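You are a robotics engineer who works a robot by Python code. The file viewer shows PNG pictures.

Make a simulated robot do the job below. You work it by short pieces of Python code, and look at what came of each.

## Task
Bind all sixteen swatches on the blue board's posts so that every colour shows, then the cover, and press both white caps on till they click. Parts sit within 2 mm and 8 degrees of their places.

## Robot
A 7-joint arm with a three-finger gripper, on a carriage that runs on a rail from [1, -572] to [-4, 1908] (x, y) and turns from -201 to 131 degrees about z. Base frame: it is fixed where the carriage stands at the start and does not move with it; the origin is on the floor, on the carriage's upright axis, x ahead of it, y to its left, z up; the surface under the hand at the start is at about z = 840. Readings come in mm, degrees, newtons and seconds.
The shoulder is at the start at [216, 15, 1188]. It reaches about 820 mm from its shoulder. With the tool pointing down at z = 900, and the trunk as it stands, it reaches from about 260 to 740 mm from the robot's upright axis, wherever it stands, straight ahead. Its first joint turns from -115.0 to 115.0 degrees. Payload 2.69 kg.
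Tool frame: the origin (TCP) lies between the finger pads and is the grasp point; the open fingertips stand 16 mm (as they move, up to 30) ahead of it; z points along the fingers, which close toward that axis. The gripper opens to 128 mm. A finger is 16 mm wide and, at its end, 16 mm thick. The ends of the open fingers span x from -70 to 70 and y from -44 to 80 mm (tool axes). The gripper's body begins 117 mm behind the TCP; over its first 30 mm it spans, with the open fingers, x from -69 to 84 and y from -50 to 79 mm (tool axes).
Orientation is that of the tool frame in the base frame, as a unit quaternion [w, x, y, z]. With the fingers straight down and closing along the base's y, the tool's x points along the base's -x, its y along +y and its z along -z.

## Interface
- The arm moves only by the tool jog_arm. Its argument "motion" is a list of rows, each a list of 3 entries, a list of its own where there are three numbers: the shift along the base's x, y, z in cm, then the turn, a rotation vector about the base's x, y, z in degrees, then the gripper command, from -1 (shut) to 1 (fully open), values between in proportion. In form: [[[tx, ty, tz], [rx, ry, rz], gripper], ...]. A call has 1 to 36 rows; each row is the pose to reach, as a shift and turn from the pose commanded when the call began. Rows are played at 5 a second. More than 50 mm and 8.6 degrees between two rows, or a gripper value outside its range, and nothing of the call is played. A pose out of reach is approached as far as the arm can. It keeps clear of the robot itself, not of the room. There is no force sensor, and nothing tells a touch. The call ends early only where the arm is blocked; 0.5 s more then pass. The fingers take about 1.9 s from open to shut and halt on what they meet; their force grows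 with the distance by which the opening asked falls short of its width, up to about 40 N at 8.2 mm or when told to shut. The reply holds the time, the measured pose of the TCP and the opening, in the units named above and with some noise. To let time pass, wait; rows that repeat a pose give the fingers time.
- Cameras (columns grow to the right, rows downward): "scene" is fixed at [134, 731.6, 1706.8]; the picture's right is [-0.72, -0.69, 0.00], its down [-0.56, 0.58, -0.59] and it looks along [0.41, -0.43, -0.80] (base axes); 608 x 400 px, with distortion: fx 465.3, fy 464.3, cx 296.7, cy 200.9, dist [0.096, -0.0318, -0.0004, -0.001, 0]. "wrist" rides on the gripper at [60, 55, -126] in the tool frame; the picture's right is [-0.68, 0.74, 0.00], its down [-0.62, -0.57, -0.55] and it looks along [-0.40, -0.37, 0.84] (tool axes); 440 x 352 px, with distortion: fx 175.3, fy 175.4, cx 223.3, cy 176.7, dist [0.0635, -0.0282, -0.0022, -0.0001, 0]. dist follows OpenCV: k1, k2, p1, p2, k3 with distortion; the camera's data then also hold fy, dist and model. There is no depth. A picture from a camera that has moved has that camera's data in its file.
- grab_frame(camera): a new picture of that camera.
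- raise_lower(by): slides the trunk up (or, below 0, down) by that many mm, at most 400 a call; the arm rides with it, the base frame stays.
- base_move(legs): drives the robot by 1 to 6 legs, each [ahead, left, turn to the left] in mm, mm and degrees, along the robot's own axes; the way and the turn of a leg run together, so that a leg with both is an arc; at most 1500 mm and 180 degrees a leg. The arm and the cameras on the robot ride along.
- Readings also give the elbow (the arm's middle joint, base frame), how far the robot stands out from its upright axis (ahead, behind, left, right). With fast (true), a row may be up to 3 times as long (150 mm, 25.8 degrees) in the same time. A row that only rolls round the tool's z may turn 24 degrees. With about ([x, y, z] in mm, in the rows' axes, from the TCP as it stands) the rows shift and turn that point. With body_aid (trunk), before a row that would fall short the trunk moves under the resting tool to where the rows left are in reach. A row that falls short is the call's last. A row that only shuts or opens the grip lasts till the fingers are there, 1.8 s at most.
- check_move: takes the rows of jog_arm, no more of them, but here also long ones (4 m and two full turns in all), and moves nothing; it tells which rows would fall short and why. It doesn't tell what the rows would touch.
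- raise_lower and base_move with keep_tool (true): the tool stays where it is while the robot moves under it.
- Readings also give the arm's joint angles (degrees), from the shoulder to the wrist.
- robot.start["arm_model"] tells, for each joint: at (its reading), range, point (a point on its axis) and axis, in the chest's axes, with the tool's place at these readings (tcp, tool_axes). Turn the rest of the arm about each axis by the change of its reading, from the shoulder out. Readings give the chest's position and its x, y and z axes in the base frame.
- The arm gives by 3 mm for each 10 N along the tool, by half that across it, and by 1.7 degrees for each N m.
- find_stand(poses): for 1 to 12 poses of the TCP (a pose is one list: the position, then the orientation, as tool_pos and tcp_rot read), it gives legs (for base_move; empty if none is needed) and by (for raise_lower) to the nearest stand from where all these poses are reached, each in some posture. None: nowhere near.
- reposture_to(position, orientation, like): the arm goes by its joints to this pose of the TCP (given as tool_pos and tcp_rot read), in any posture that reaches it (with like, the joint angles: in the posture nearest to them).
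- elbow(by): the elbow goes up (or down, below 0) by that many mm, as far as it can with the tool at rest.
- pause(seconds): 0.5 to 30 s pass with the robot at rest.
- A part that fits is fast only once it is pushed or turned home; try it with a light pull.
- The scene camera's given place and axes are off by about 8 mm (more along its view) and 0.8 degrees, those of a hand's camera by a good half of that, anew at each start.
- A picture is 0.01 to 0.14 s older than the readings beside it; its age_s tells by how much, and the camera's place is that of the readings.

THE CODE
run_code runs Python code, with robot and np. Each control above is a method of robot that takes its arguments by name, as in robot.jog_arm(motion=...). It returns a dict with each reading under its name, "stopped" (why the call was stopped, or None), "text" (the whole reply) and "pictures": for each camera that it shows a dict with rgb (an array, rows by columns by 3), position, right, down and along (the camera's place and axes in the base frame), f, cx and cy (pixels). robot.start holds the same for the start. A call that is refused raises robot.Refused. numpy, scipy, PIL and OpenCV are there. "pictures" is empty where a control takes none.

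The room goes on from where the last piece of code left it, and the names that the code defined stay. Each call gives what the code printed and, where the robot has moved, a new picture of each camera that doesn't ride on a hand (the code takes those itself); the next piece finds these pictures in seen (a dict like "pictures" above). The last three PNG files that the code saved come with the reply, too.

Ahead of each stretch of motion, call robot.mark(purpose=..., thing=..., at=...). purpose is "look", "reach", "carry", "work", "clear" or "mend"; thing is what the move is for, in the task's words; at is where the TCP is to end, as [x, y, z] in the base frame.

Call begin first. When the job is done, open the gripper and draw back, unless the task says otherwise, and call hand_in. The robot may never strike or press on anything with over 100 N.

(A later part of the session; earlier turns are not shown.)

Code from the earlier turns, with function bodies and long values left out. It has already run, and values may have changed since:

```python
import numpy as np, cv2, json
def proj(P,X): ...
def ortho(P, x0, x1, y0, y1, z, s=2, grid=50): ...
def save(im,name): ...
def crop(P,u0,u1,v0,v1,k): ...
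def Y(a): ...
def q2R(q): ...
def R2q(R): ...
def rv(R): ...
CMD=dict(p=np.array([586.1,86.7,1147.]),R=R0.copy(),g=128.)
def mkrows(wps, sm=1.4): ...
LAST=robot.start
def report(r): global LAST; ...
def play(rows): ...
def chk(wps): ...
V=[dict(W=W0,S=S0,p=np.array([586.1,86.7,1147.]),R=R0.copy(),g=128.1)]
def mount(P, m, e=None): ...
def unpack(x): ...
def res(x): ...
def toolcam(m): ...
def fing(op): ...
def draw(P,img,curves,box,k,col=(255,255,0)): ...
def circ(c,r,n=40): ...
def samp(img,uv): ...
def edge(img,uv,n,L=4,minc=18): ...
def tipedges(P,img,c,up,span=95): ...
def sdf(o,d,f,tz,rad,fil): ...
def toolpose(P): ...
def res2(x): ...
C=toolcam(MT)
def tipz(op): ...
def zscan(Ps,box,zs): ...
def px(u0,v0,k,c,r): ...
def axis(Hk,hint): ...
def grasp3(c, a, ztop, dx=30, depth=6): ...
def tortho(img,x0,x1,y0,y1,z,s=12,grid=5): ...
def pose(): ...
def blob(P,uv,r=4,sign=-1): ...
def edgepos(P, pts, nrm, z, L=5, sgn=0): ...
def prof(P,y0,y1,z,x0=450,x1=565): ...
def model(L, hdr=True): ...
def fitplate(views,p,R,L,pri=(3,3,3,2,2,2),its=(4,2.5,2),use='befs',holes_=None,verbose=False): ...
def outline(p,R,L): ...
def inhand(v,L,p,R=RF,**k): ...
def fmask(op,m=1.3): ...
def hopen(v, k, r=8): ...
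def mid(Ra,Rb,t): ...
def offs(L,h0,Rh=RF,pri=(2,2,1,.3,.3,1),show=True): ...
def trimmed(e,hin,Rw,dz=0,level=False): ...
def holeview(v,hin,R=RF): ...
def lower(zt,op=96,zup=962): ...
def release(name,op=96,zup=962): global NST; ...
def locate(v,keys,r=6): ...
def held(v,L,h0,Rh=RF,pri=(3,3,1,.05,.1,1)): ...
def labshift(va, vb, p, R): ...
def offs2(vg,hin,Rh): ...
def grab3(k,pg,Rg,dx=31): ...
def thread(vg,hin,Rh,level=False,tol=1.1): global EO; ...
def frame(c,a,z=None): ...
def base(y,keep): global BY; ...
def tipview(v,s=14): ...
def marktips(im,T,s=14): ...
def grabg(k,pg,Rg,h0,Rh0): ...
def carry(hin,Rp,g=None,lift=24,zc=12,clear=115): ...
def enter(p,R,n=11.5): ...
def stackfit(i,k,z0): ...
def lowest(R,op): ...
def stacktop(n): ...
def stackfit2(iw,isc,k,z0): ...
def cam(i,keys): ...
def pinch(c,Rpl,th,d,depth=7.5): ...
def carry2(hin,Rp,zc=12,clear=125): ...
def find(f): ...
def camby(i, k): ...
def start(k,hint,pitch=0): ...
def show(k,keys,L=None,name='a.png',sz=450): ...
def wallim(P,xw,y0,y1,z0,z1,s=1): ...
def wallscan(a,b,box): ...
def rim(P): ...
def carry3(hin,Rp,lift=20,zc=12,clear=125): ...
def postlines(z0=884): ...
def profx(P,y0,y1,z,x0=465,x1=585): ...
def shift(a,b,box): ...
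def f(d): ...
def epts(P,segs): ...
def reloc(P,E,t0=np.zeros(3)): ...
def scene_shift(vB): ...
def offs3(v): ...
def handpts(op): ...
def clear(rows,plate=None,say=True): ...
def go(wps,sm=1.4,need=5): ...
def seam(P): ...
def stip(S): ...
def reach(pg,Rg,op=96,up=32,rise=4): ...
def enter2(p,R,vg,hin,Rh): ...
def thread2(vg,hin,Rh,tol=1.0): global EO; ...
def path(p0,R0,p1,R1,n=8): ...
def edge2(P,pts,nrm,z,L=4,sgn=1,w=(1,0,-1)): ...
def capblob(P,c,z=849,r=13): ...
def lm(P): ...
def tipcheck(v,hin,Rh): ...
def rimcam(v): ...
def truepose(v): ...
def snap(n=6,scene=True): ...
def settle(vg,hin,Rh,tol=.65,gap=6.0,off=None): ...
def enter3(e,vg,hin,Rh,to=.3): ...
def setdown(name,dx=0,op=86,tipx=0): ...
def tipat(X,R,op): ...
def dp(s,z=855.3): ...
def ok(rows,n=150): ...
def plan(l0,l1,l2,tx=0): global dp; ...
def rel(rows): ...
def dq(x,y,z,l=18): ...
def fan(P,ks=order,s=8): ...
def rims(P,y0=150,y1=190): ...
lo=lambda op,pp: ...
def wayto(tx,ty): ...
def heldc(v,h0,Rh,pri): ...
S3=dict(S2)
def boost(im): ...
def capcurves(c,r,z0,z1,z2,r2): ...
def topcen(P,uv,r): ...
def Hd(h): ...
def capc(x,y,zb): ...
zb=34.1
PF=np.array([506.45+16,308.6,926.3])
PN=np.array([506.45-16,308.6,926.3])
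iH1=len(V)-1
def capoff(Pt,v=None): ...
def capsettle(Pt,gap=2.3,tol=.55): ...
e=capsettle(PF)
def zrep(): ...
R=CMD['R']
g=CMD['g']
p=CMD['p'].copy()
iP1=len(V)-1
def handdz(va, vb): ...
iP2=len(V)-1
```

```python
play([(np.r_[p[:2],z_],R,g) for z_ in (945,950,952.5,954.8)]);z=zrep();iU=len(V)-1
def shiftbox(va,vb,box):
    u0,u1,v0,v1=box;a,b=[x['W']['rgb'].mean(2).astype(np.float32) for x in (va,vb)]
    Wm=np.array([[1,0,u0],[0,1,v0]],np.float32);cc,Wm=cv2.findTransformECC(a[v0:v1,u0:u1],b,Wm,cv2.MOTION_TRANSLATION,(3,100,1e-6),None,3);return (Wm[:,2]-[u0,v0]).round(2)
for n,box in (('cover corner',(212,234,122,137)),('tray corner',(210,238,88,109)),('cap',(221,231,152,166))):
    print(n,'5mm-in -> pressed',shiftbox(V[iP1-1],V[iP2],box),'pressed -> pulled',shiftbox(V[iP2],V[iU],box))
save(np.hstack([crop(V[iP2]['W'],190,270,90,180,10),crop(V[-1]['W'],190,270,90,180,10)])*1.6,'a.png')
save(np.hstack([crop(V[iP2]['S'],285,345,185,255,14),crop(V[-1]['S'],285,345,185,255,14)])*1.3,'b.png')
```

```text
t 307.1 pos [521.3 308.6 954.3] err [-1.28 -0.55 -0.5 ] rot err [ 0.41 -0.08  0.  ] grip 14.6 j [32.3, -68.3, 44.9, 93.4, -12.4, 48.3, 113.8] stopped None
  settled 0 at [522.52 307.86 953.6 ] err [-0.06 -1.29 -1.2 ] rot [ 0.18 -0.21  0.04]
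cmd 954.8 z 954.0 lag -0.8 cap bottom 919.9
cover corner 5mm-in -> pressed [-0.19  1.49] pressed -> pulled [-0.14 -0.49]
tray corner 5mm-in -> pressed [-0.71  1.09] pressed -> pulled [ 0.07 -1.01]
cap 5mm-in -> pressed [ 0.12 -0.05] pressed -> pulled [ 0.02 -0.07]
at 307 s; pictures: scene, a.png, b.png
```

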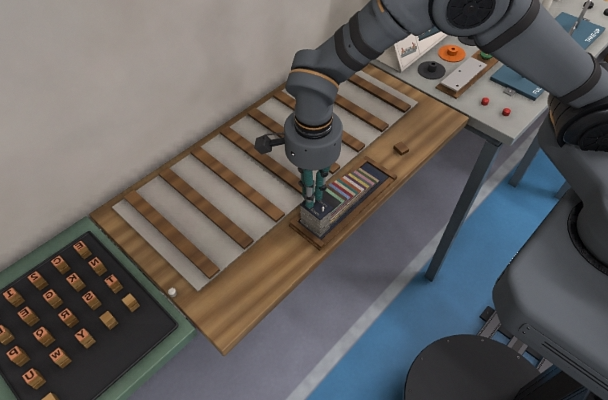

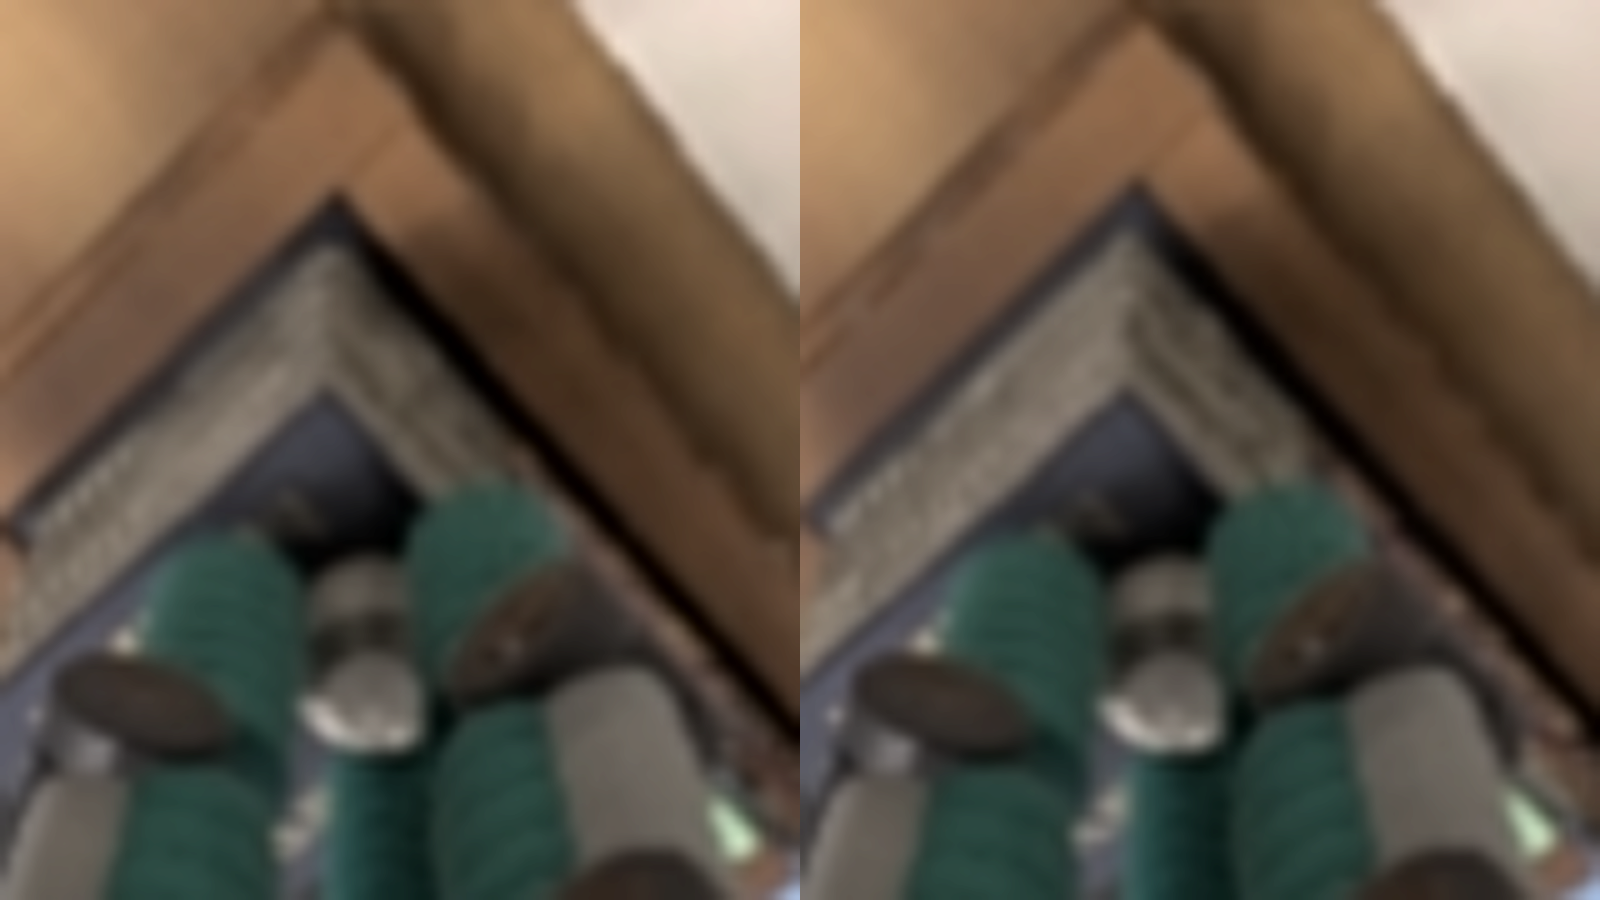

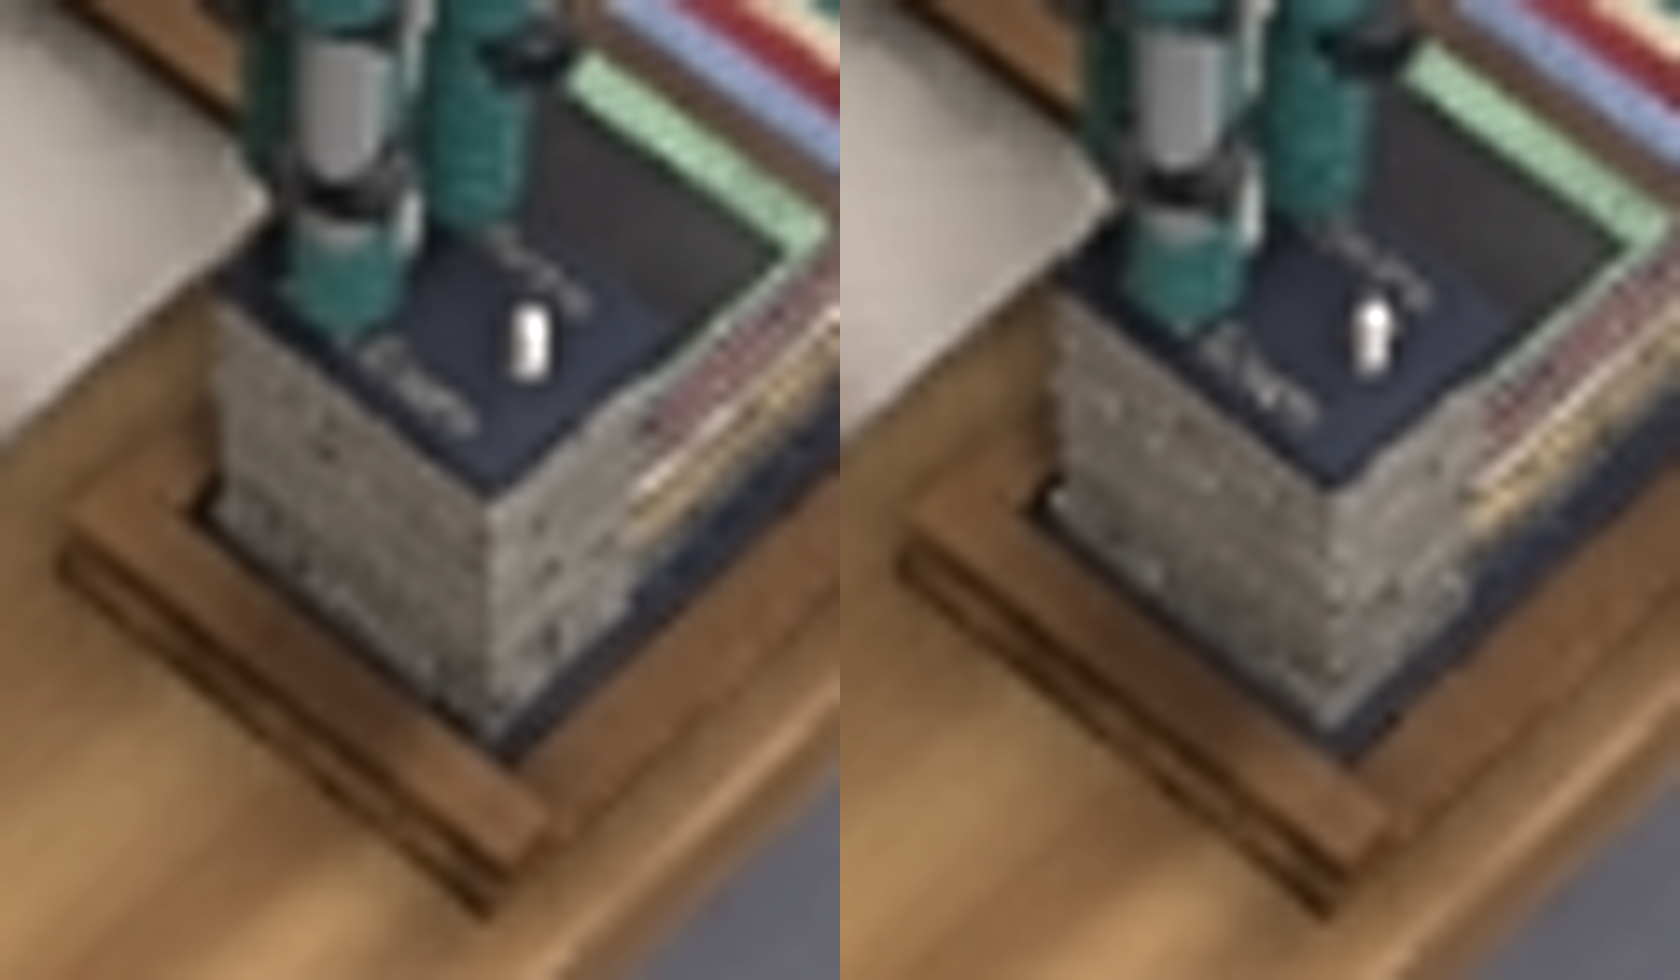

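```python
def sshift(va,vb,box):
    u0,u1,v0,v1=box;a,b=[x['S']['rgb'].mean(2).astype(np.float32) for x in (va,vb)]
    Wm=np.array([[1,0,u0],[0,1,v0]],np.float32);cc,Wm=cv2.findTransformECC(a[v0:v1,u0:u1],b,Wm,cv2.MOTION_TRANSLATION,(3,100,1e-6),None,3);return (Wm[:,2]-[u0,v0]).round(2)
print('px per mm up',proj(S3,PN+[0,0,1])-proj(S3,PN),'stack shift on pull',sshift(V[iP2],V[iU],(314,330,208,226)),sshift(V[iP2],V[iU],(330,345,186,204)))
robot.mark(purpose='clear',thing='white cap',at=[round(p[0]),round(p[1]),985])
play([(np.r_[p[:2],953],R,g),(np.r_[p[:2],951.6],R,g),(np.r_[p[:2],951.6],R,24)])
go([(np.r_[p[:2],966],R,28,12),(np.r_[p[0]+2,p[1]+10,985],R,34,20)],need=3)
v=snap(10);iC=len(V)-1
print('stack shift since before',sshift(V[iH1],v,(314,330,208,226)),sshift(V[iH1],v,(335,360,175,200)))
Pq=rimcam(v);S3['rgb']=v['S']['rgb']
cs=[circ(np.r_[PF[:2],z_],r_) for z_,r_ in ((917.3,7.5),(929,7.5),(930.8,4.3))]
save(np.hstack([draw(Pq,v['W']['rgb']*1.4,cs,(185,265,90,170),11),draw(S3,S3['rgb']*1.3,cs+[circ(PN,2.3)],(295,335,185,225),22)]),'a.png')
```

```text
px per mm up [ 0.02 -0.29] stack shift on pull [ 0.17 -0.59] [-0.01 -0.41]
t 308.2 pos [522.4 309.  951.2] err [-0.18 -0.15 -0.4 ] rot err [ 0.41 -0.08  0.  ] grip 23.9 j [32.3, -68.3, 45.3, 93.3, -12.2, 47.9, 113.9] stopped None
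clearance {'post': 9.2, 'stack': 6.8, 'wall': 99.0, 'low': 922.8}
t 309.8 pos [524.8 320.3 985.6] err [0.22 1.15 0.6 ] rot err [0.16 0.32 0.  ] grip 33.9 j [29.2, -65.7, 41.5, 91.1, -14.5, 55.5, 112.2] stopped None
  settled 0 at [526.38 319.25 984.52] err [ 1.81  0.1  -0.48] rot [-0.06  0.07  0.03]
stack shift since before [-0.28 -0.05] [-0.38 -0.05]
   marks x [ 0.8  -0.76  0.69   nan] y [0.69  nan]
at 310 s; pictures: scene, a.png
```

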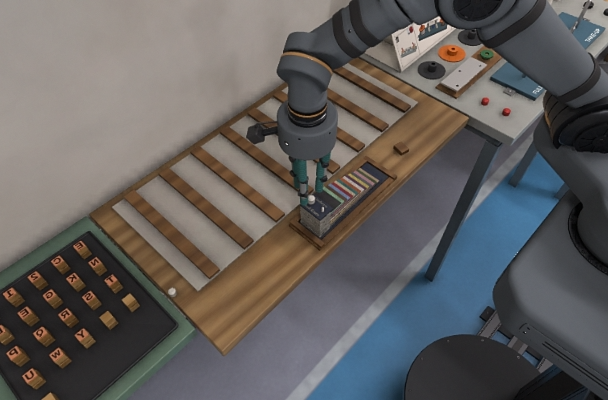

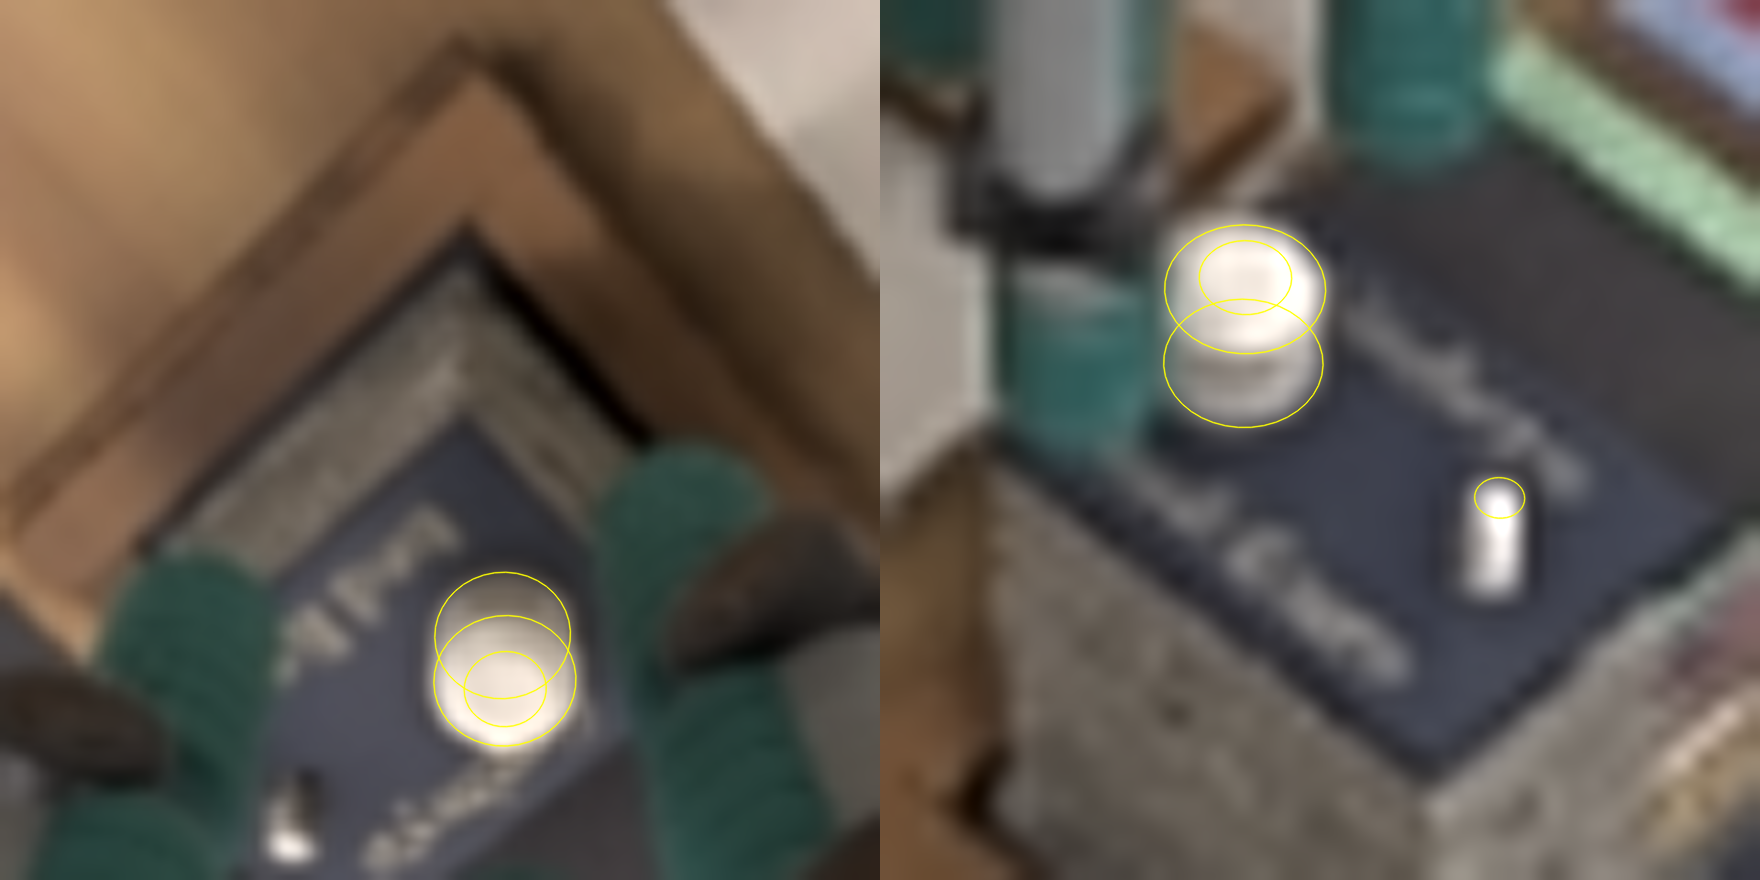

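```python
c2=np.array([604.3,620.4]);Rg=Hd(150);pg=np.r_[c2+[-.3,-.4],872.4]
robot.mark(purpose='reach',thing='second white cap',at=[round(x) for x in pg])
base(260,False)
p0=CMD['p'].copy();h=pg+[0,0,26];m=p0+(h-p0)*.7;m[2]=935
W_=[(m,mid(CMD['R'],Rg,.8),36,34),(h,Rg,36,24),(pg,Rg,36,11)]
r=ok(mkrows(W_));print(r);assert r.startswith('every')
go(W_);v=snap()
zb=(v['p'][2]+v['tz']+CMD['p'][2])/3-838.3
save(draw(C,v['W']['rgb']*1.2,capc(0,0,zb),(190,270,110,190),12),'a.png')
save(cv2.resize(v['W']['rgb'],(1100,880),interpolation=cv2.INTER_CUBIC),'b.png')
```

```text
base 255.9
t 311.4 pos [524.8 431.9 984.2] err [  0.22 112.75  -0.8 ] rot err [-0.   -0.16  0.08] grip 33.9 j [29.5, -66.2, 41.4, 91.6, -14.6, 54.8, 112.8] stopped None
  settled 0 at [523.36 430.2  983.39] err [ -1.22 111.05  -1.61] rot [-0.06 -0.18 -0.03]
shift [ -1.51 111.28  -1.27] [524.58 430.43 985.  ]
every row is in reach
clearance {'post': 95.3, 'stack': 82.1, 'wall': 99.0, 'low': 842.4}
t 314.2 pos [602.3 621.5 872.9] err [-1.7  1.5  0.5] rot err [ 0.    0.   -0.02] grip 35.3 j [-12.7, -26.6, 77.7, 40.7, -20.0, 72.4, 49.7] stopped None
  settled 0 at [604.24 620.08 872.04] err [ 0.24  0.08 -0.36] rot [ 0.06 -0.06  0.05]
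at 314 s; pictures: scene, a.png, b.png
```

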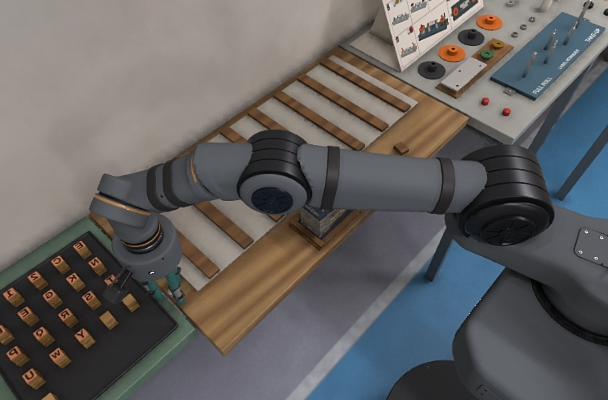

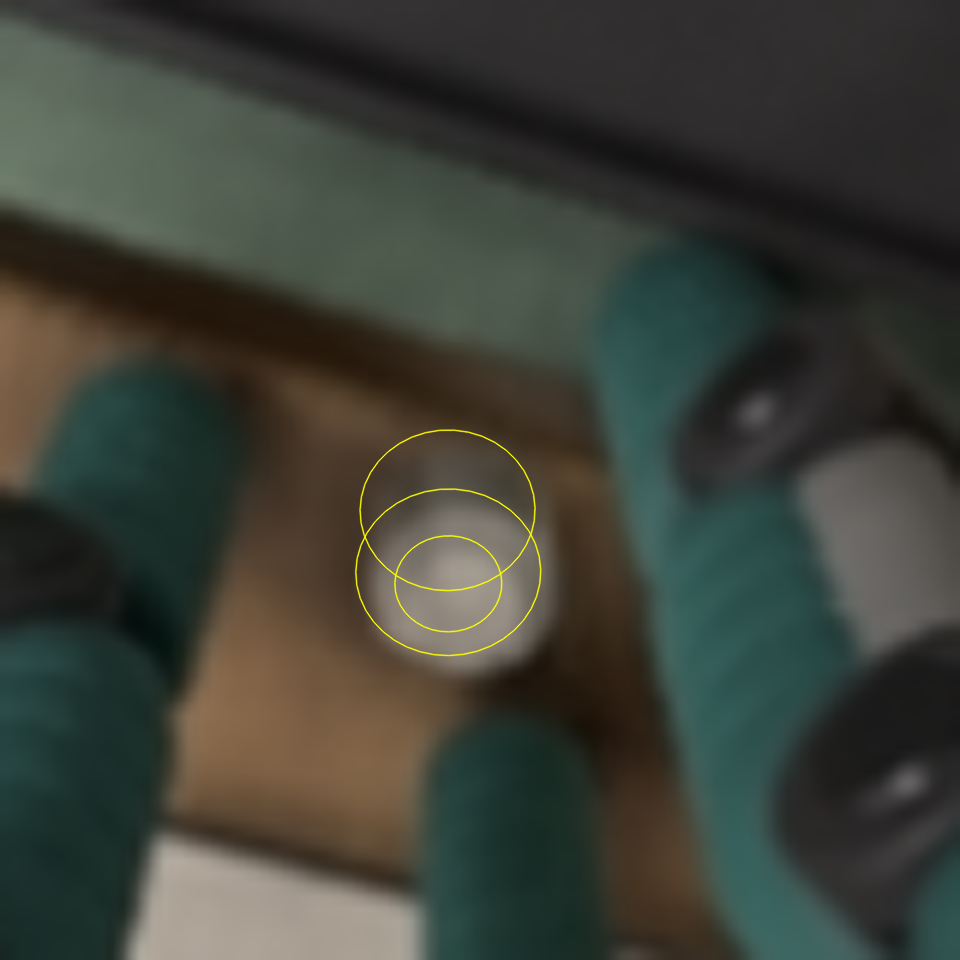

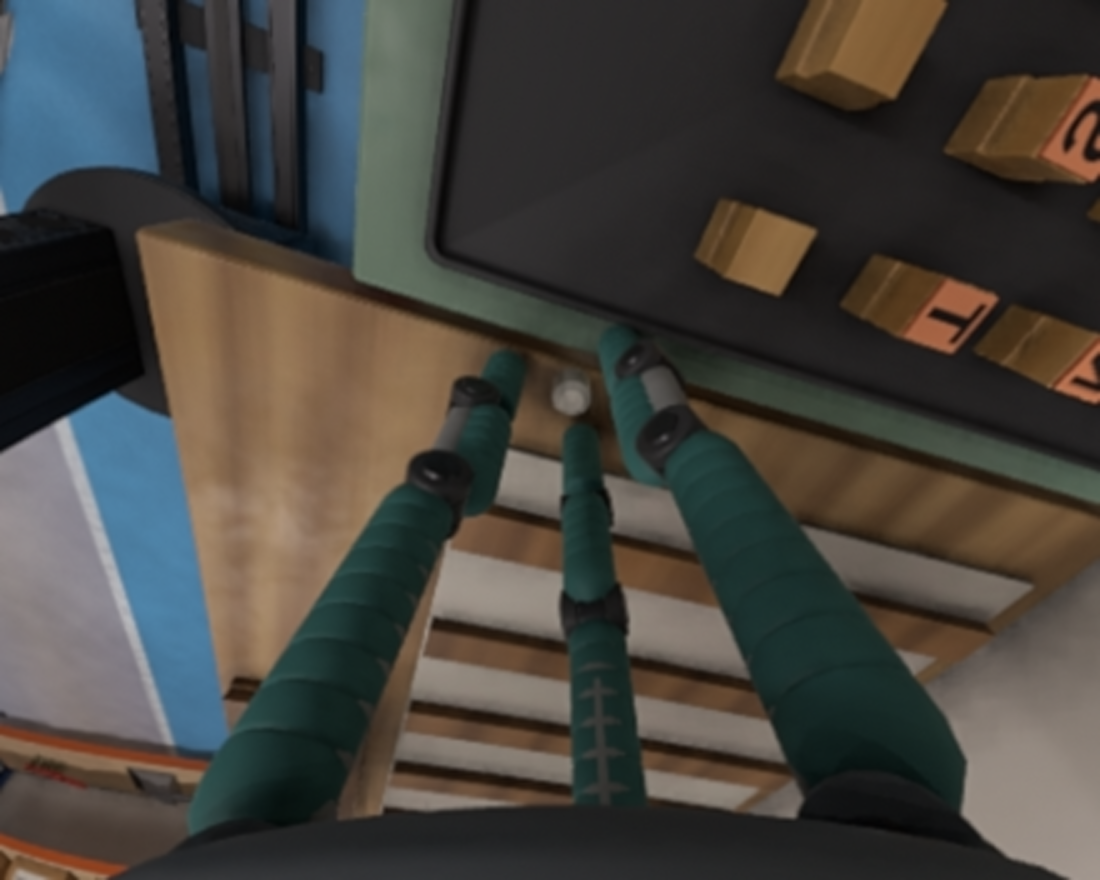

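```python
q=pg+[1.4,-1.1,0];play([(q,Rg,28),(q,Rg,22),(q,Rg,6)]);vg=snap();assert 13.5<LAST['grip_width']<16
zb=(vg['p'][2]+vg['tz']+CMD['p'][2])/3-838.3;print('bottom at tool z',zb)
save(np.hstack([draw(C,w['W']['rgb']*1.6,capc(0,0,34.1),(200,260,120,180),14) for w in (V[iH1-1],vg)]),'a.png')
```

```text
t 315.5 pos [603.9 620.4 872.2] err [-1.5  1.5 -0.2] rot err [ 0.    0.   -0.02] grip 14.6 j [-12.6, -26.6, 77.8, 40.7, -20.0, 72.4, 49.6] stopped None
  settled 0 at [604.78 618.48 871.35] err [-0.62 -0.42 -1.05] rot [ 0.08 -0.14 -0.05]
bottom at tool z 33.68382781387311
at 316 s; pictures: scene, a.png
```

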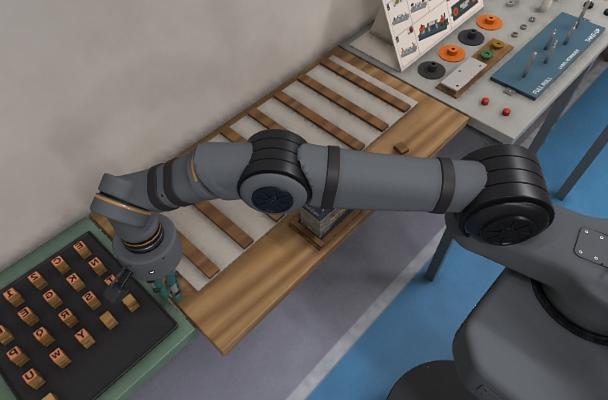

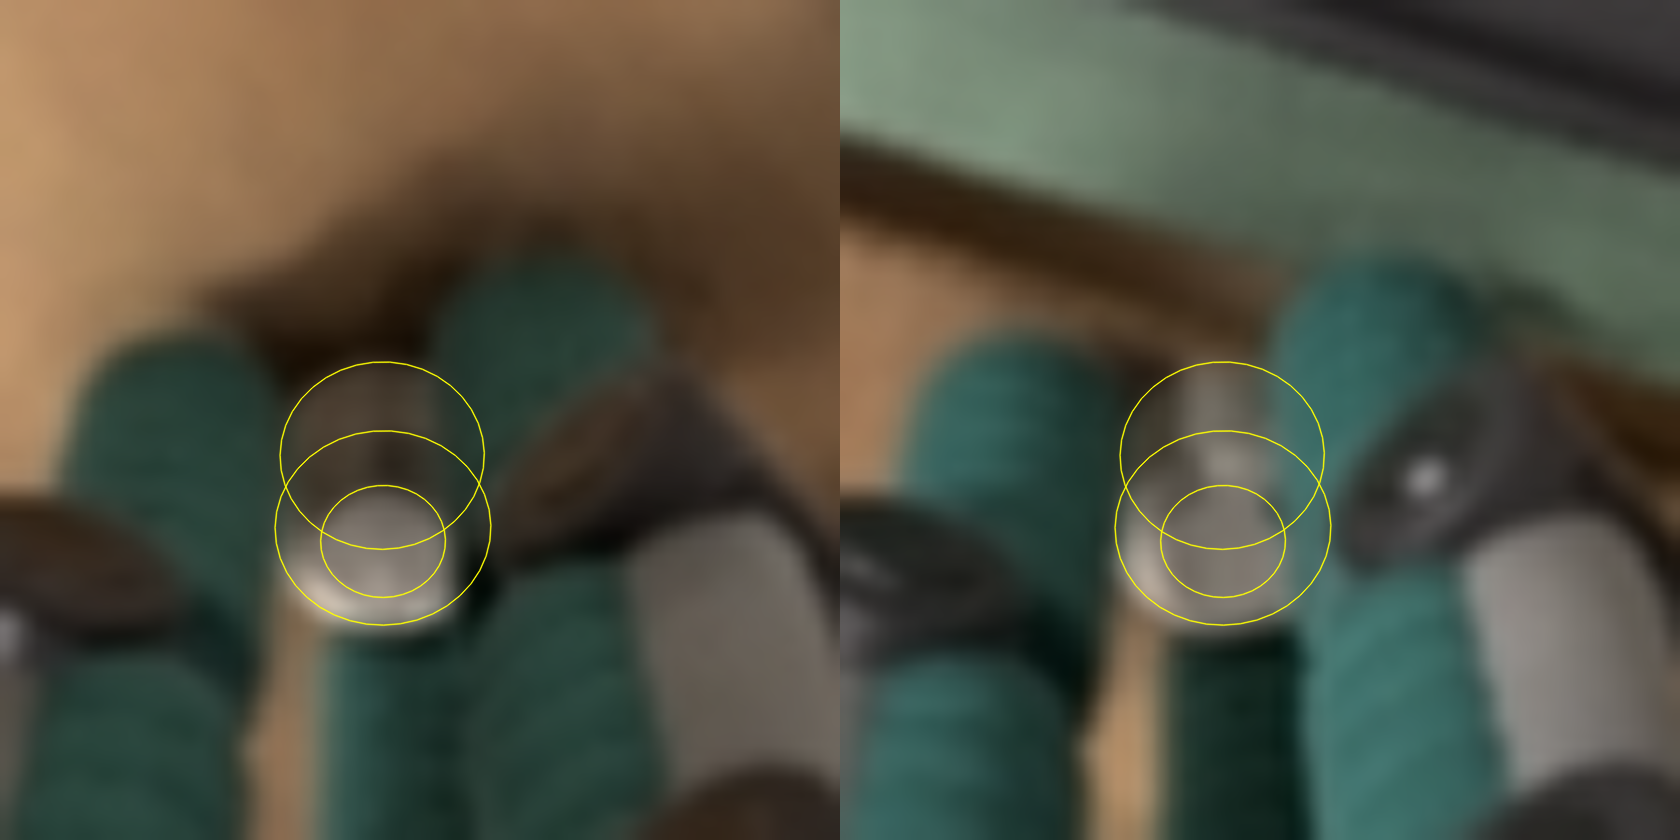

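```python
zb=33.6;tg=PN+[0,-.2,19.5+zb]
p0=CMD['p'].copy()
W_=[(p0+[0,-2,20],None,None,12),(p0+(tg-p0)*[.62,.62,0]+[0,0,112],None,None,36),(tg+[0,0,7],None,None,30),(tg,None,None,6)]
r=ok(mkrows(W_)+[(tg-[0,0,42],Rg,6)]);print(r);assert r.startswith('every')
robot.mark(purpose='carry',thing='second white cap',at=[round(x) for x in PN+[0,0,zb-9]])
go(W_)
v=snap(10);iH2=len(V)-1
pt,Rt=truepose(v);print(pt-PN)
Pq=rimcam(v)
im=draw(Pq,v['W']['rgb']*1.4,[circ(PN,2.3),circ(PN-[0,0,9.5],3.3)]+cs,(190,290,80,180),10)
save(im,'a.png');save(ortho(Pq,440,570,290,360,852,8,10),'b.png')
```

```text
every row is in reach
clearance {'post': 23.0, 'stack': 34.6, 'wall': 99.0, 'low': 844.4}
t 318.9 pos [488.6 310.  979. ] err [-1.85  1.6  -0.4 ] rot err [ 0.    0.   -0.02] grip 14.6 j [43.4, -69.5, 32.9, 110.6, -10.8, 42.4, 45.5] stopped None
  settled 0 at [490.57 309.25 978.9 ] err [ 0.12  0.85 -0.5 ] rot [ 0.2  -0.16 -0.02]
   marks x [ 0.23  0.76 -0.09   nan] y [0.82  nan]
[-0.18 -0.17 52.88]
   marks x [ 0.23  0.76 -0.09   nan] y [0.82  nan]
at 319 s; pictures: scene, a.png, b.png
```

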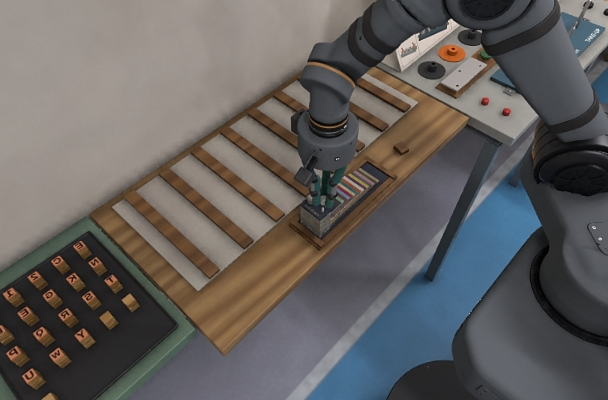

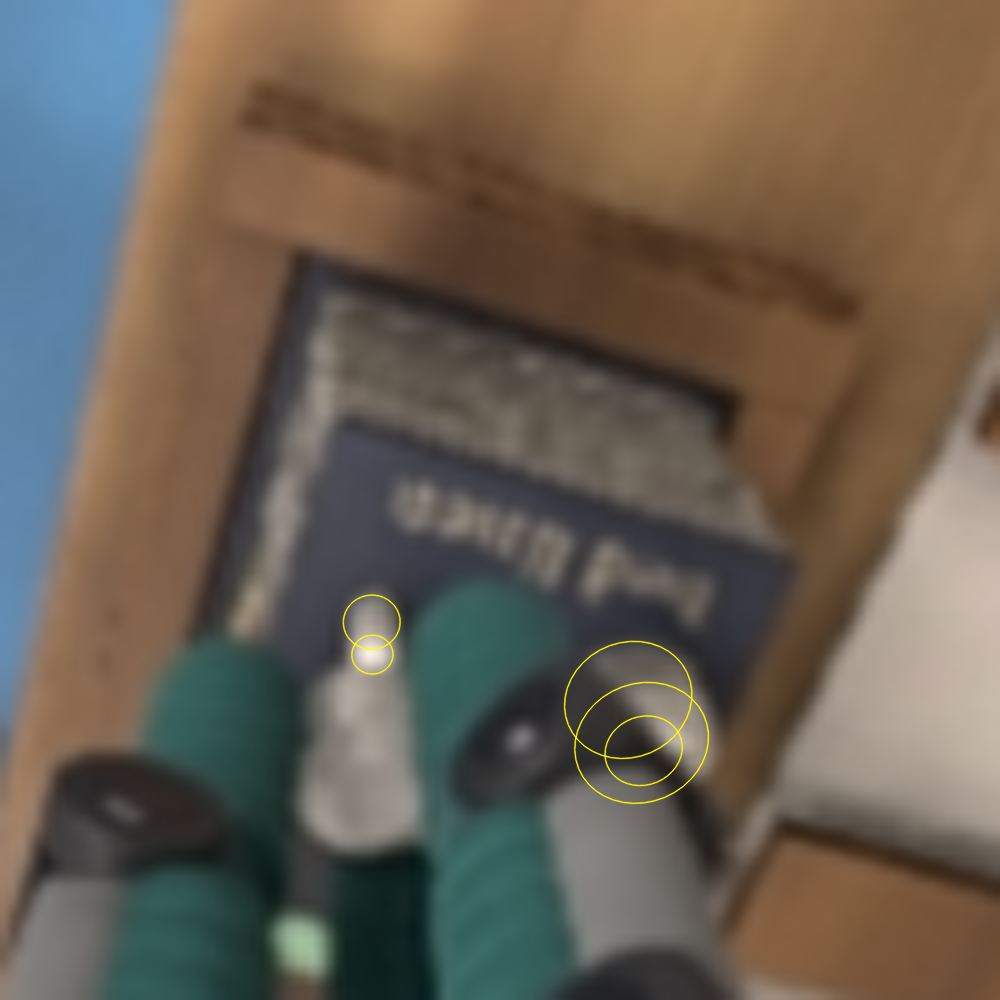

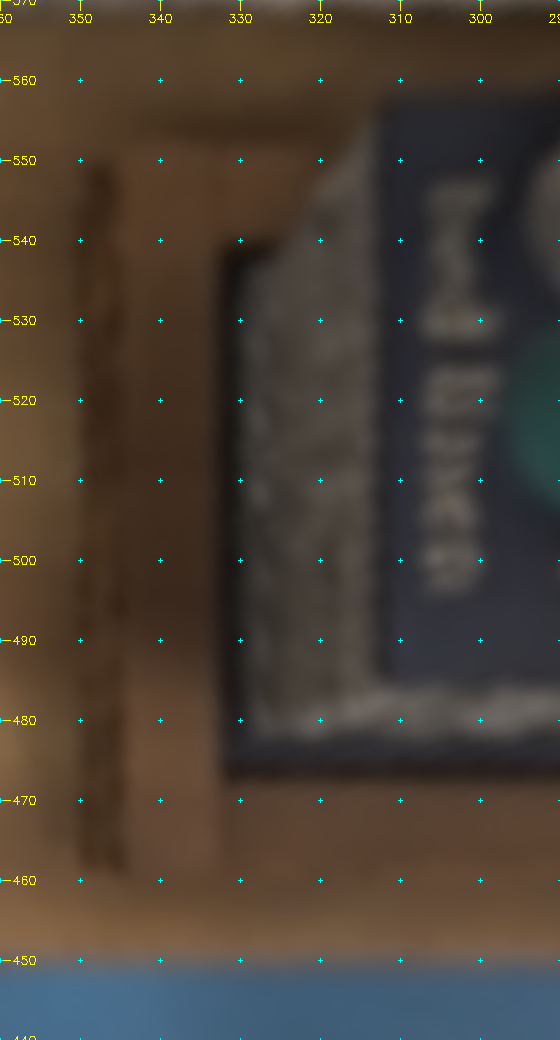

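```python
PN=PN+[0,.15,0]
e=capsettle(PN,gap=2.6)
assert np.linalg.norm(e[:2])<.8
p=CMD['p']-e*[.6,.6,0];R=CMD['R'];g=CMD['g'];n=e[2]+4.8
robot.mark(purpose='work',thing='second white cap',at=[round(PN[0]),round(PN[1]),round(917+zb)])
play([(p+[0,0,-z*n],R,g) for z in (.2,.45,.7,1)]);z=zrep();capoff(PN,V[-1]);iQ0=len(V)-1
save(np.hstack([crop(V[-2]['W'],190,270,100,180,10),crop(V[-1]['W'],190,270,100,180,10)])*1.6,'a.png')
```

```text
marks x [ 0.23  0.76 -0.09   nan] y [0.82  nan]
cap offset [-0.09 -0.2  19.28]
clearance {'post': 7.6, 'stack': 17.9, 'wall': 99.0, 'low': 933.9}
t 320.1 pos [489.8 310.3 962.9] err [-0.74  1.7   0.18] rot err [ 0.    0.   -0.02] grip 14.6 j [43.7, -69.6, 35.4, 110.8, -9.9, 39.2, 46.3] stopped None
  settled 0 at [491.71 308.3  963.06] err [ 1.18 -0.3   0.34] rot [ 0.07 -0.13  0.07]
   marks x [0.15 0.87 0.16  nan] y [-0.03   nan]
cap offset [ 0.94 -0.38  2.95]
t 320.6 pos [490.2 309.1 962.1] err [ 0.37  0.21 -0.62] rot err [ 0.    0.   -0.02] grip 14.6 j [43.7, -69.8, 35.5, 110.9, -9.8, 38.9, 46.6] stopped None
  settled 0 at [490.52 308.58 960.93] err [ 0.69 -0.3  -1.79] rot [ 0.21 -0.03  0.01]
   marks x [-0.48  0.03 -0.89   nan] y [0.1 nan]
cap offset [ 0.54 -0.15  2.22]
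t 321.3 pos [490.1 309.8 964. ] err [0.67 0.8  1.28] rot err [-0.03 -0.11 -0.02] grip 14.6 j [46.7, -73.2, 36.7, 108.6, -10.3, 40.3, 46.7] stopped None
  settled 0 at [491.04 309.41 961.74] err [ 1.61  0.41 -0.99] rot [ 0.22 -0.1  -0.01]
   marks x [-0.09  0.77 -0.44   nan] y [0.94  nan]
cap offset [ 0.91 -0.15  2.9 ]
t 321.7 pos [488.4 310.4 962.2] err [-0.34  1.29 -0.52] rot err [-0.03 -0.11 -0.02] grip 14.6 j [46.8, -73.4, 36.5, 109.0, -10.1, 40.0, 46.9] stopped None
  settled 0 at [488.87 308.7  961.62] err [ 0.13 -0.41 -1.11] rot [ 0.07 -0.04  0.04]
   marks x [-1.39 -0.06 -1.27   nan] y [-0.09   nan]
cap offset [-0.23  0.08  2.42]
t 323.0 pos [488.7 309.9 954.6] err [-0.18  0.84 -0.91] rot err [-0.03 -0.11 -0.02] grip 14.6 j [46.9, -73.6, 37.7, 109.0, -9.8, 38.5, 47.3] stopped None
  settled 0 at [490.75 308.71 954.57] err [ 1.87 -0.36 -0.94] rot [ 0.13 -0.11 -0.01]
cmd 955.5 z 954.6 lag -0.9 cap bottom 921.0
   marks x [0.1  1.03 0.24  nan] y [0.01  nan]
cap offset [-0.09  0.03 -4.85]
at 323 s; pictures: scene, a.png
```

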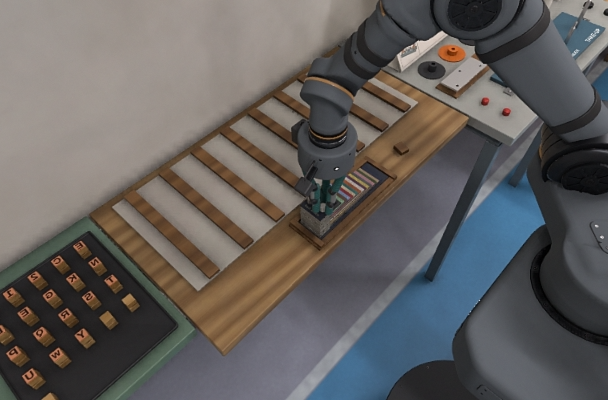

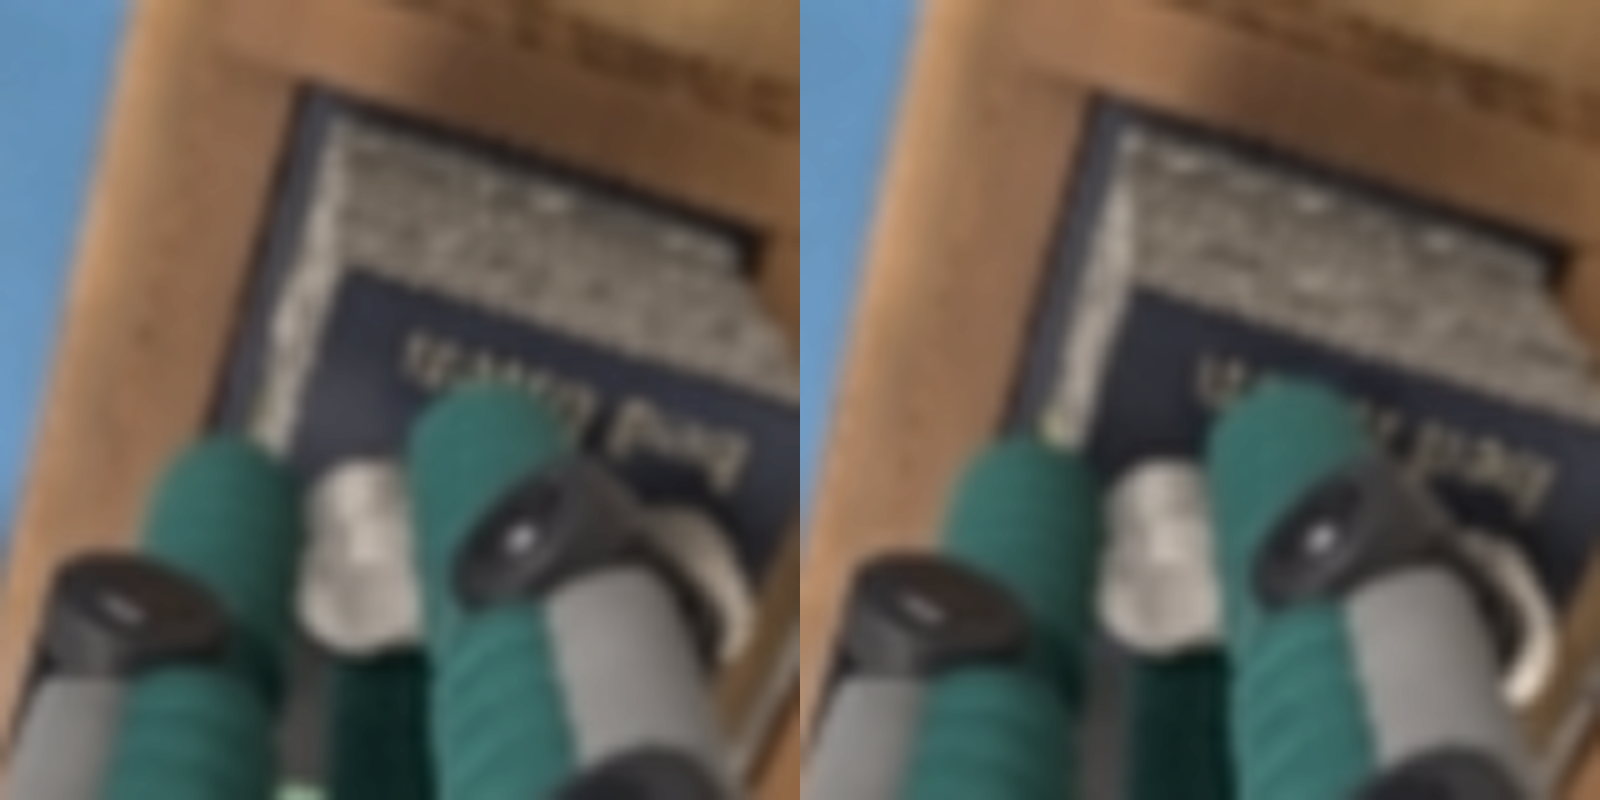

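```python
p=CMD['p'].copy();play([(np.r_[p[:2],z_],R,g) for z_ in (953,950.5,948,945.5,943,941,940)]);z=zrep();iQ1=len(V)-1
assert z-zb<918.8
play([(np.r_[p[:2],z_],R,g) for z_ in (945,950,952.5,z+3.5)]);z2=zrep();iQ2=len(V)-1
print('stack shift on pull (px; -0.29 per mm up)',sshift(V[iQ1],V[iQ2],(302,322,210,228)),sshift(V[iQ1],V[iQ2],(342,360,178,200)))
for n,box in (('cover corner',(218,234,124,136)),('tray corner',(212,230,104,114)),('cap',(221,230,150,166))):
    print(n,'5mm-in -> pressed',shiftbox(V[iQ0],V[iQ1],box),'pressed -> pulled',shiftbox(V[iQ1],V[iQ2],box))
save(np.hstack([crop(V[iQ1]['W'],190,270,90,180,10),crop(V[-1]['W'],190,270,90,180,10)])*1.6,'a.png')
save(np.hstack([crop(V[iQ1]['S'],285,345,185,255,14),crop(V[-1]['S'],285,345,185,255,14)])*1.3,'b.png')
```

```text
t 324.5 pos [489.5 309.8 950.2] err [ 0.62  0.74 10.2 ] rot err [ 0.1  -0.5  -0.02] grip 14.6 j [46.9, -73.6, 38.7, 109.0, -9.6, 37.0, 47.9] stopped None
  settled 0 at [490.37 308.6  949.79] err [ 1.49 -0.46  9.79] rot [ 0.22 -0.67 -0.02]
cmd 940.0 z 950.0 lag 10.0 cap bottom 916.4
t 325.6 pos [488.8 310.5 951. ] err [-0.08  1.44 -2.5 ] rot err [ 0.    0.   -0.02] grip 14.6 j [46.9, -73.6, 38.1, 109.4, -9.6, 37.5, 47.8] stopped None
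  settled 0 at [488.81 308.64 951.96] err [-0.07 -0.42 -1.54] rot [ 0.09 -0.18  0.05]
cmd 953.5 z 951.5 lag -2.0 cap bottom 917.9
stack shift on pull (px; -0.29 per mm up) [-0.19 -0.32] [ 0.05 -0.07]
cover corner 5mm-in -> pressed [-0.98  1.15] pressed -> pulled [0.34 0.15]
tray corner 5mm-in -> pressed [-0.64  0.78] pressed -> pulled [ 0.41 -0.29]
cap 5mm-in -> pressed [-0.12  0.18] pressed -> pulled [-0.01  0.19]
at 326 s; pictures: scene, a.png, b.png
```

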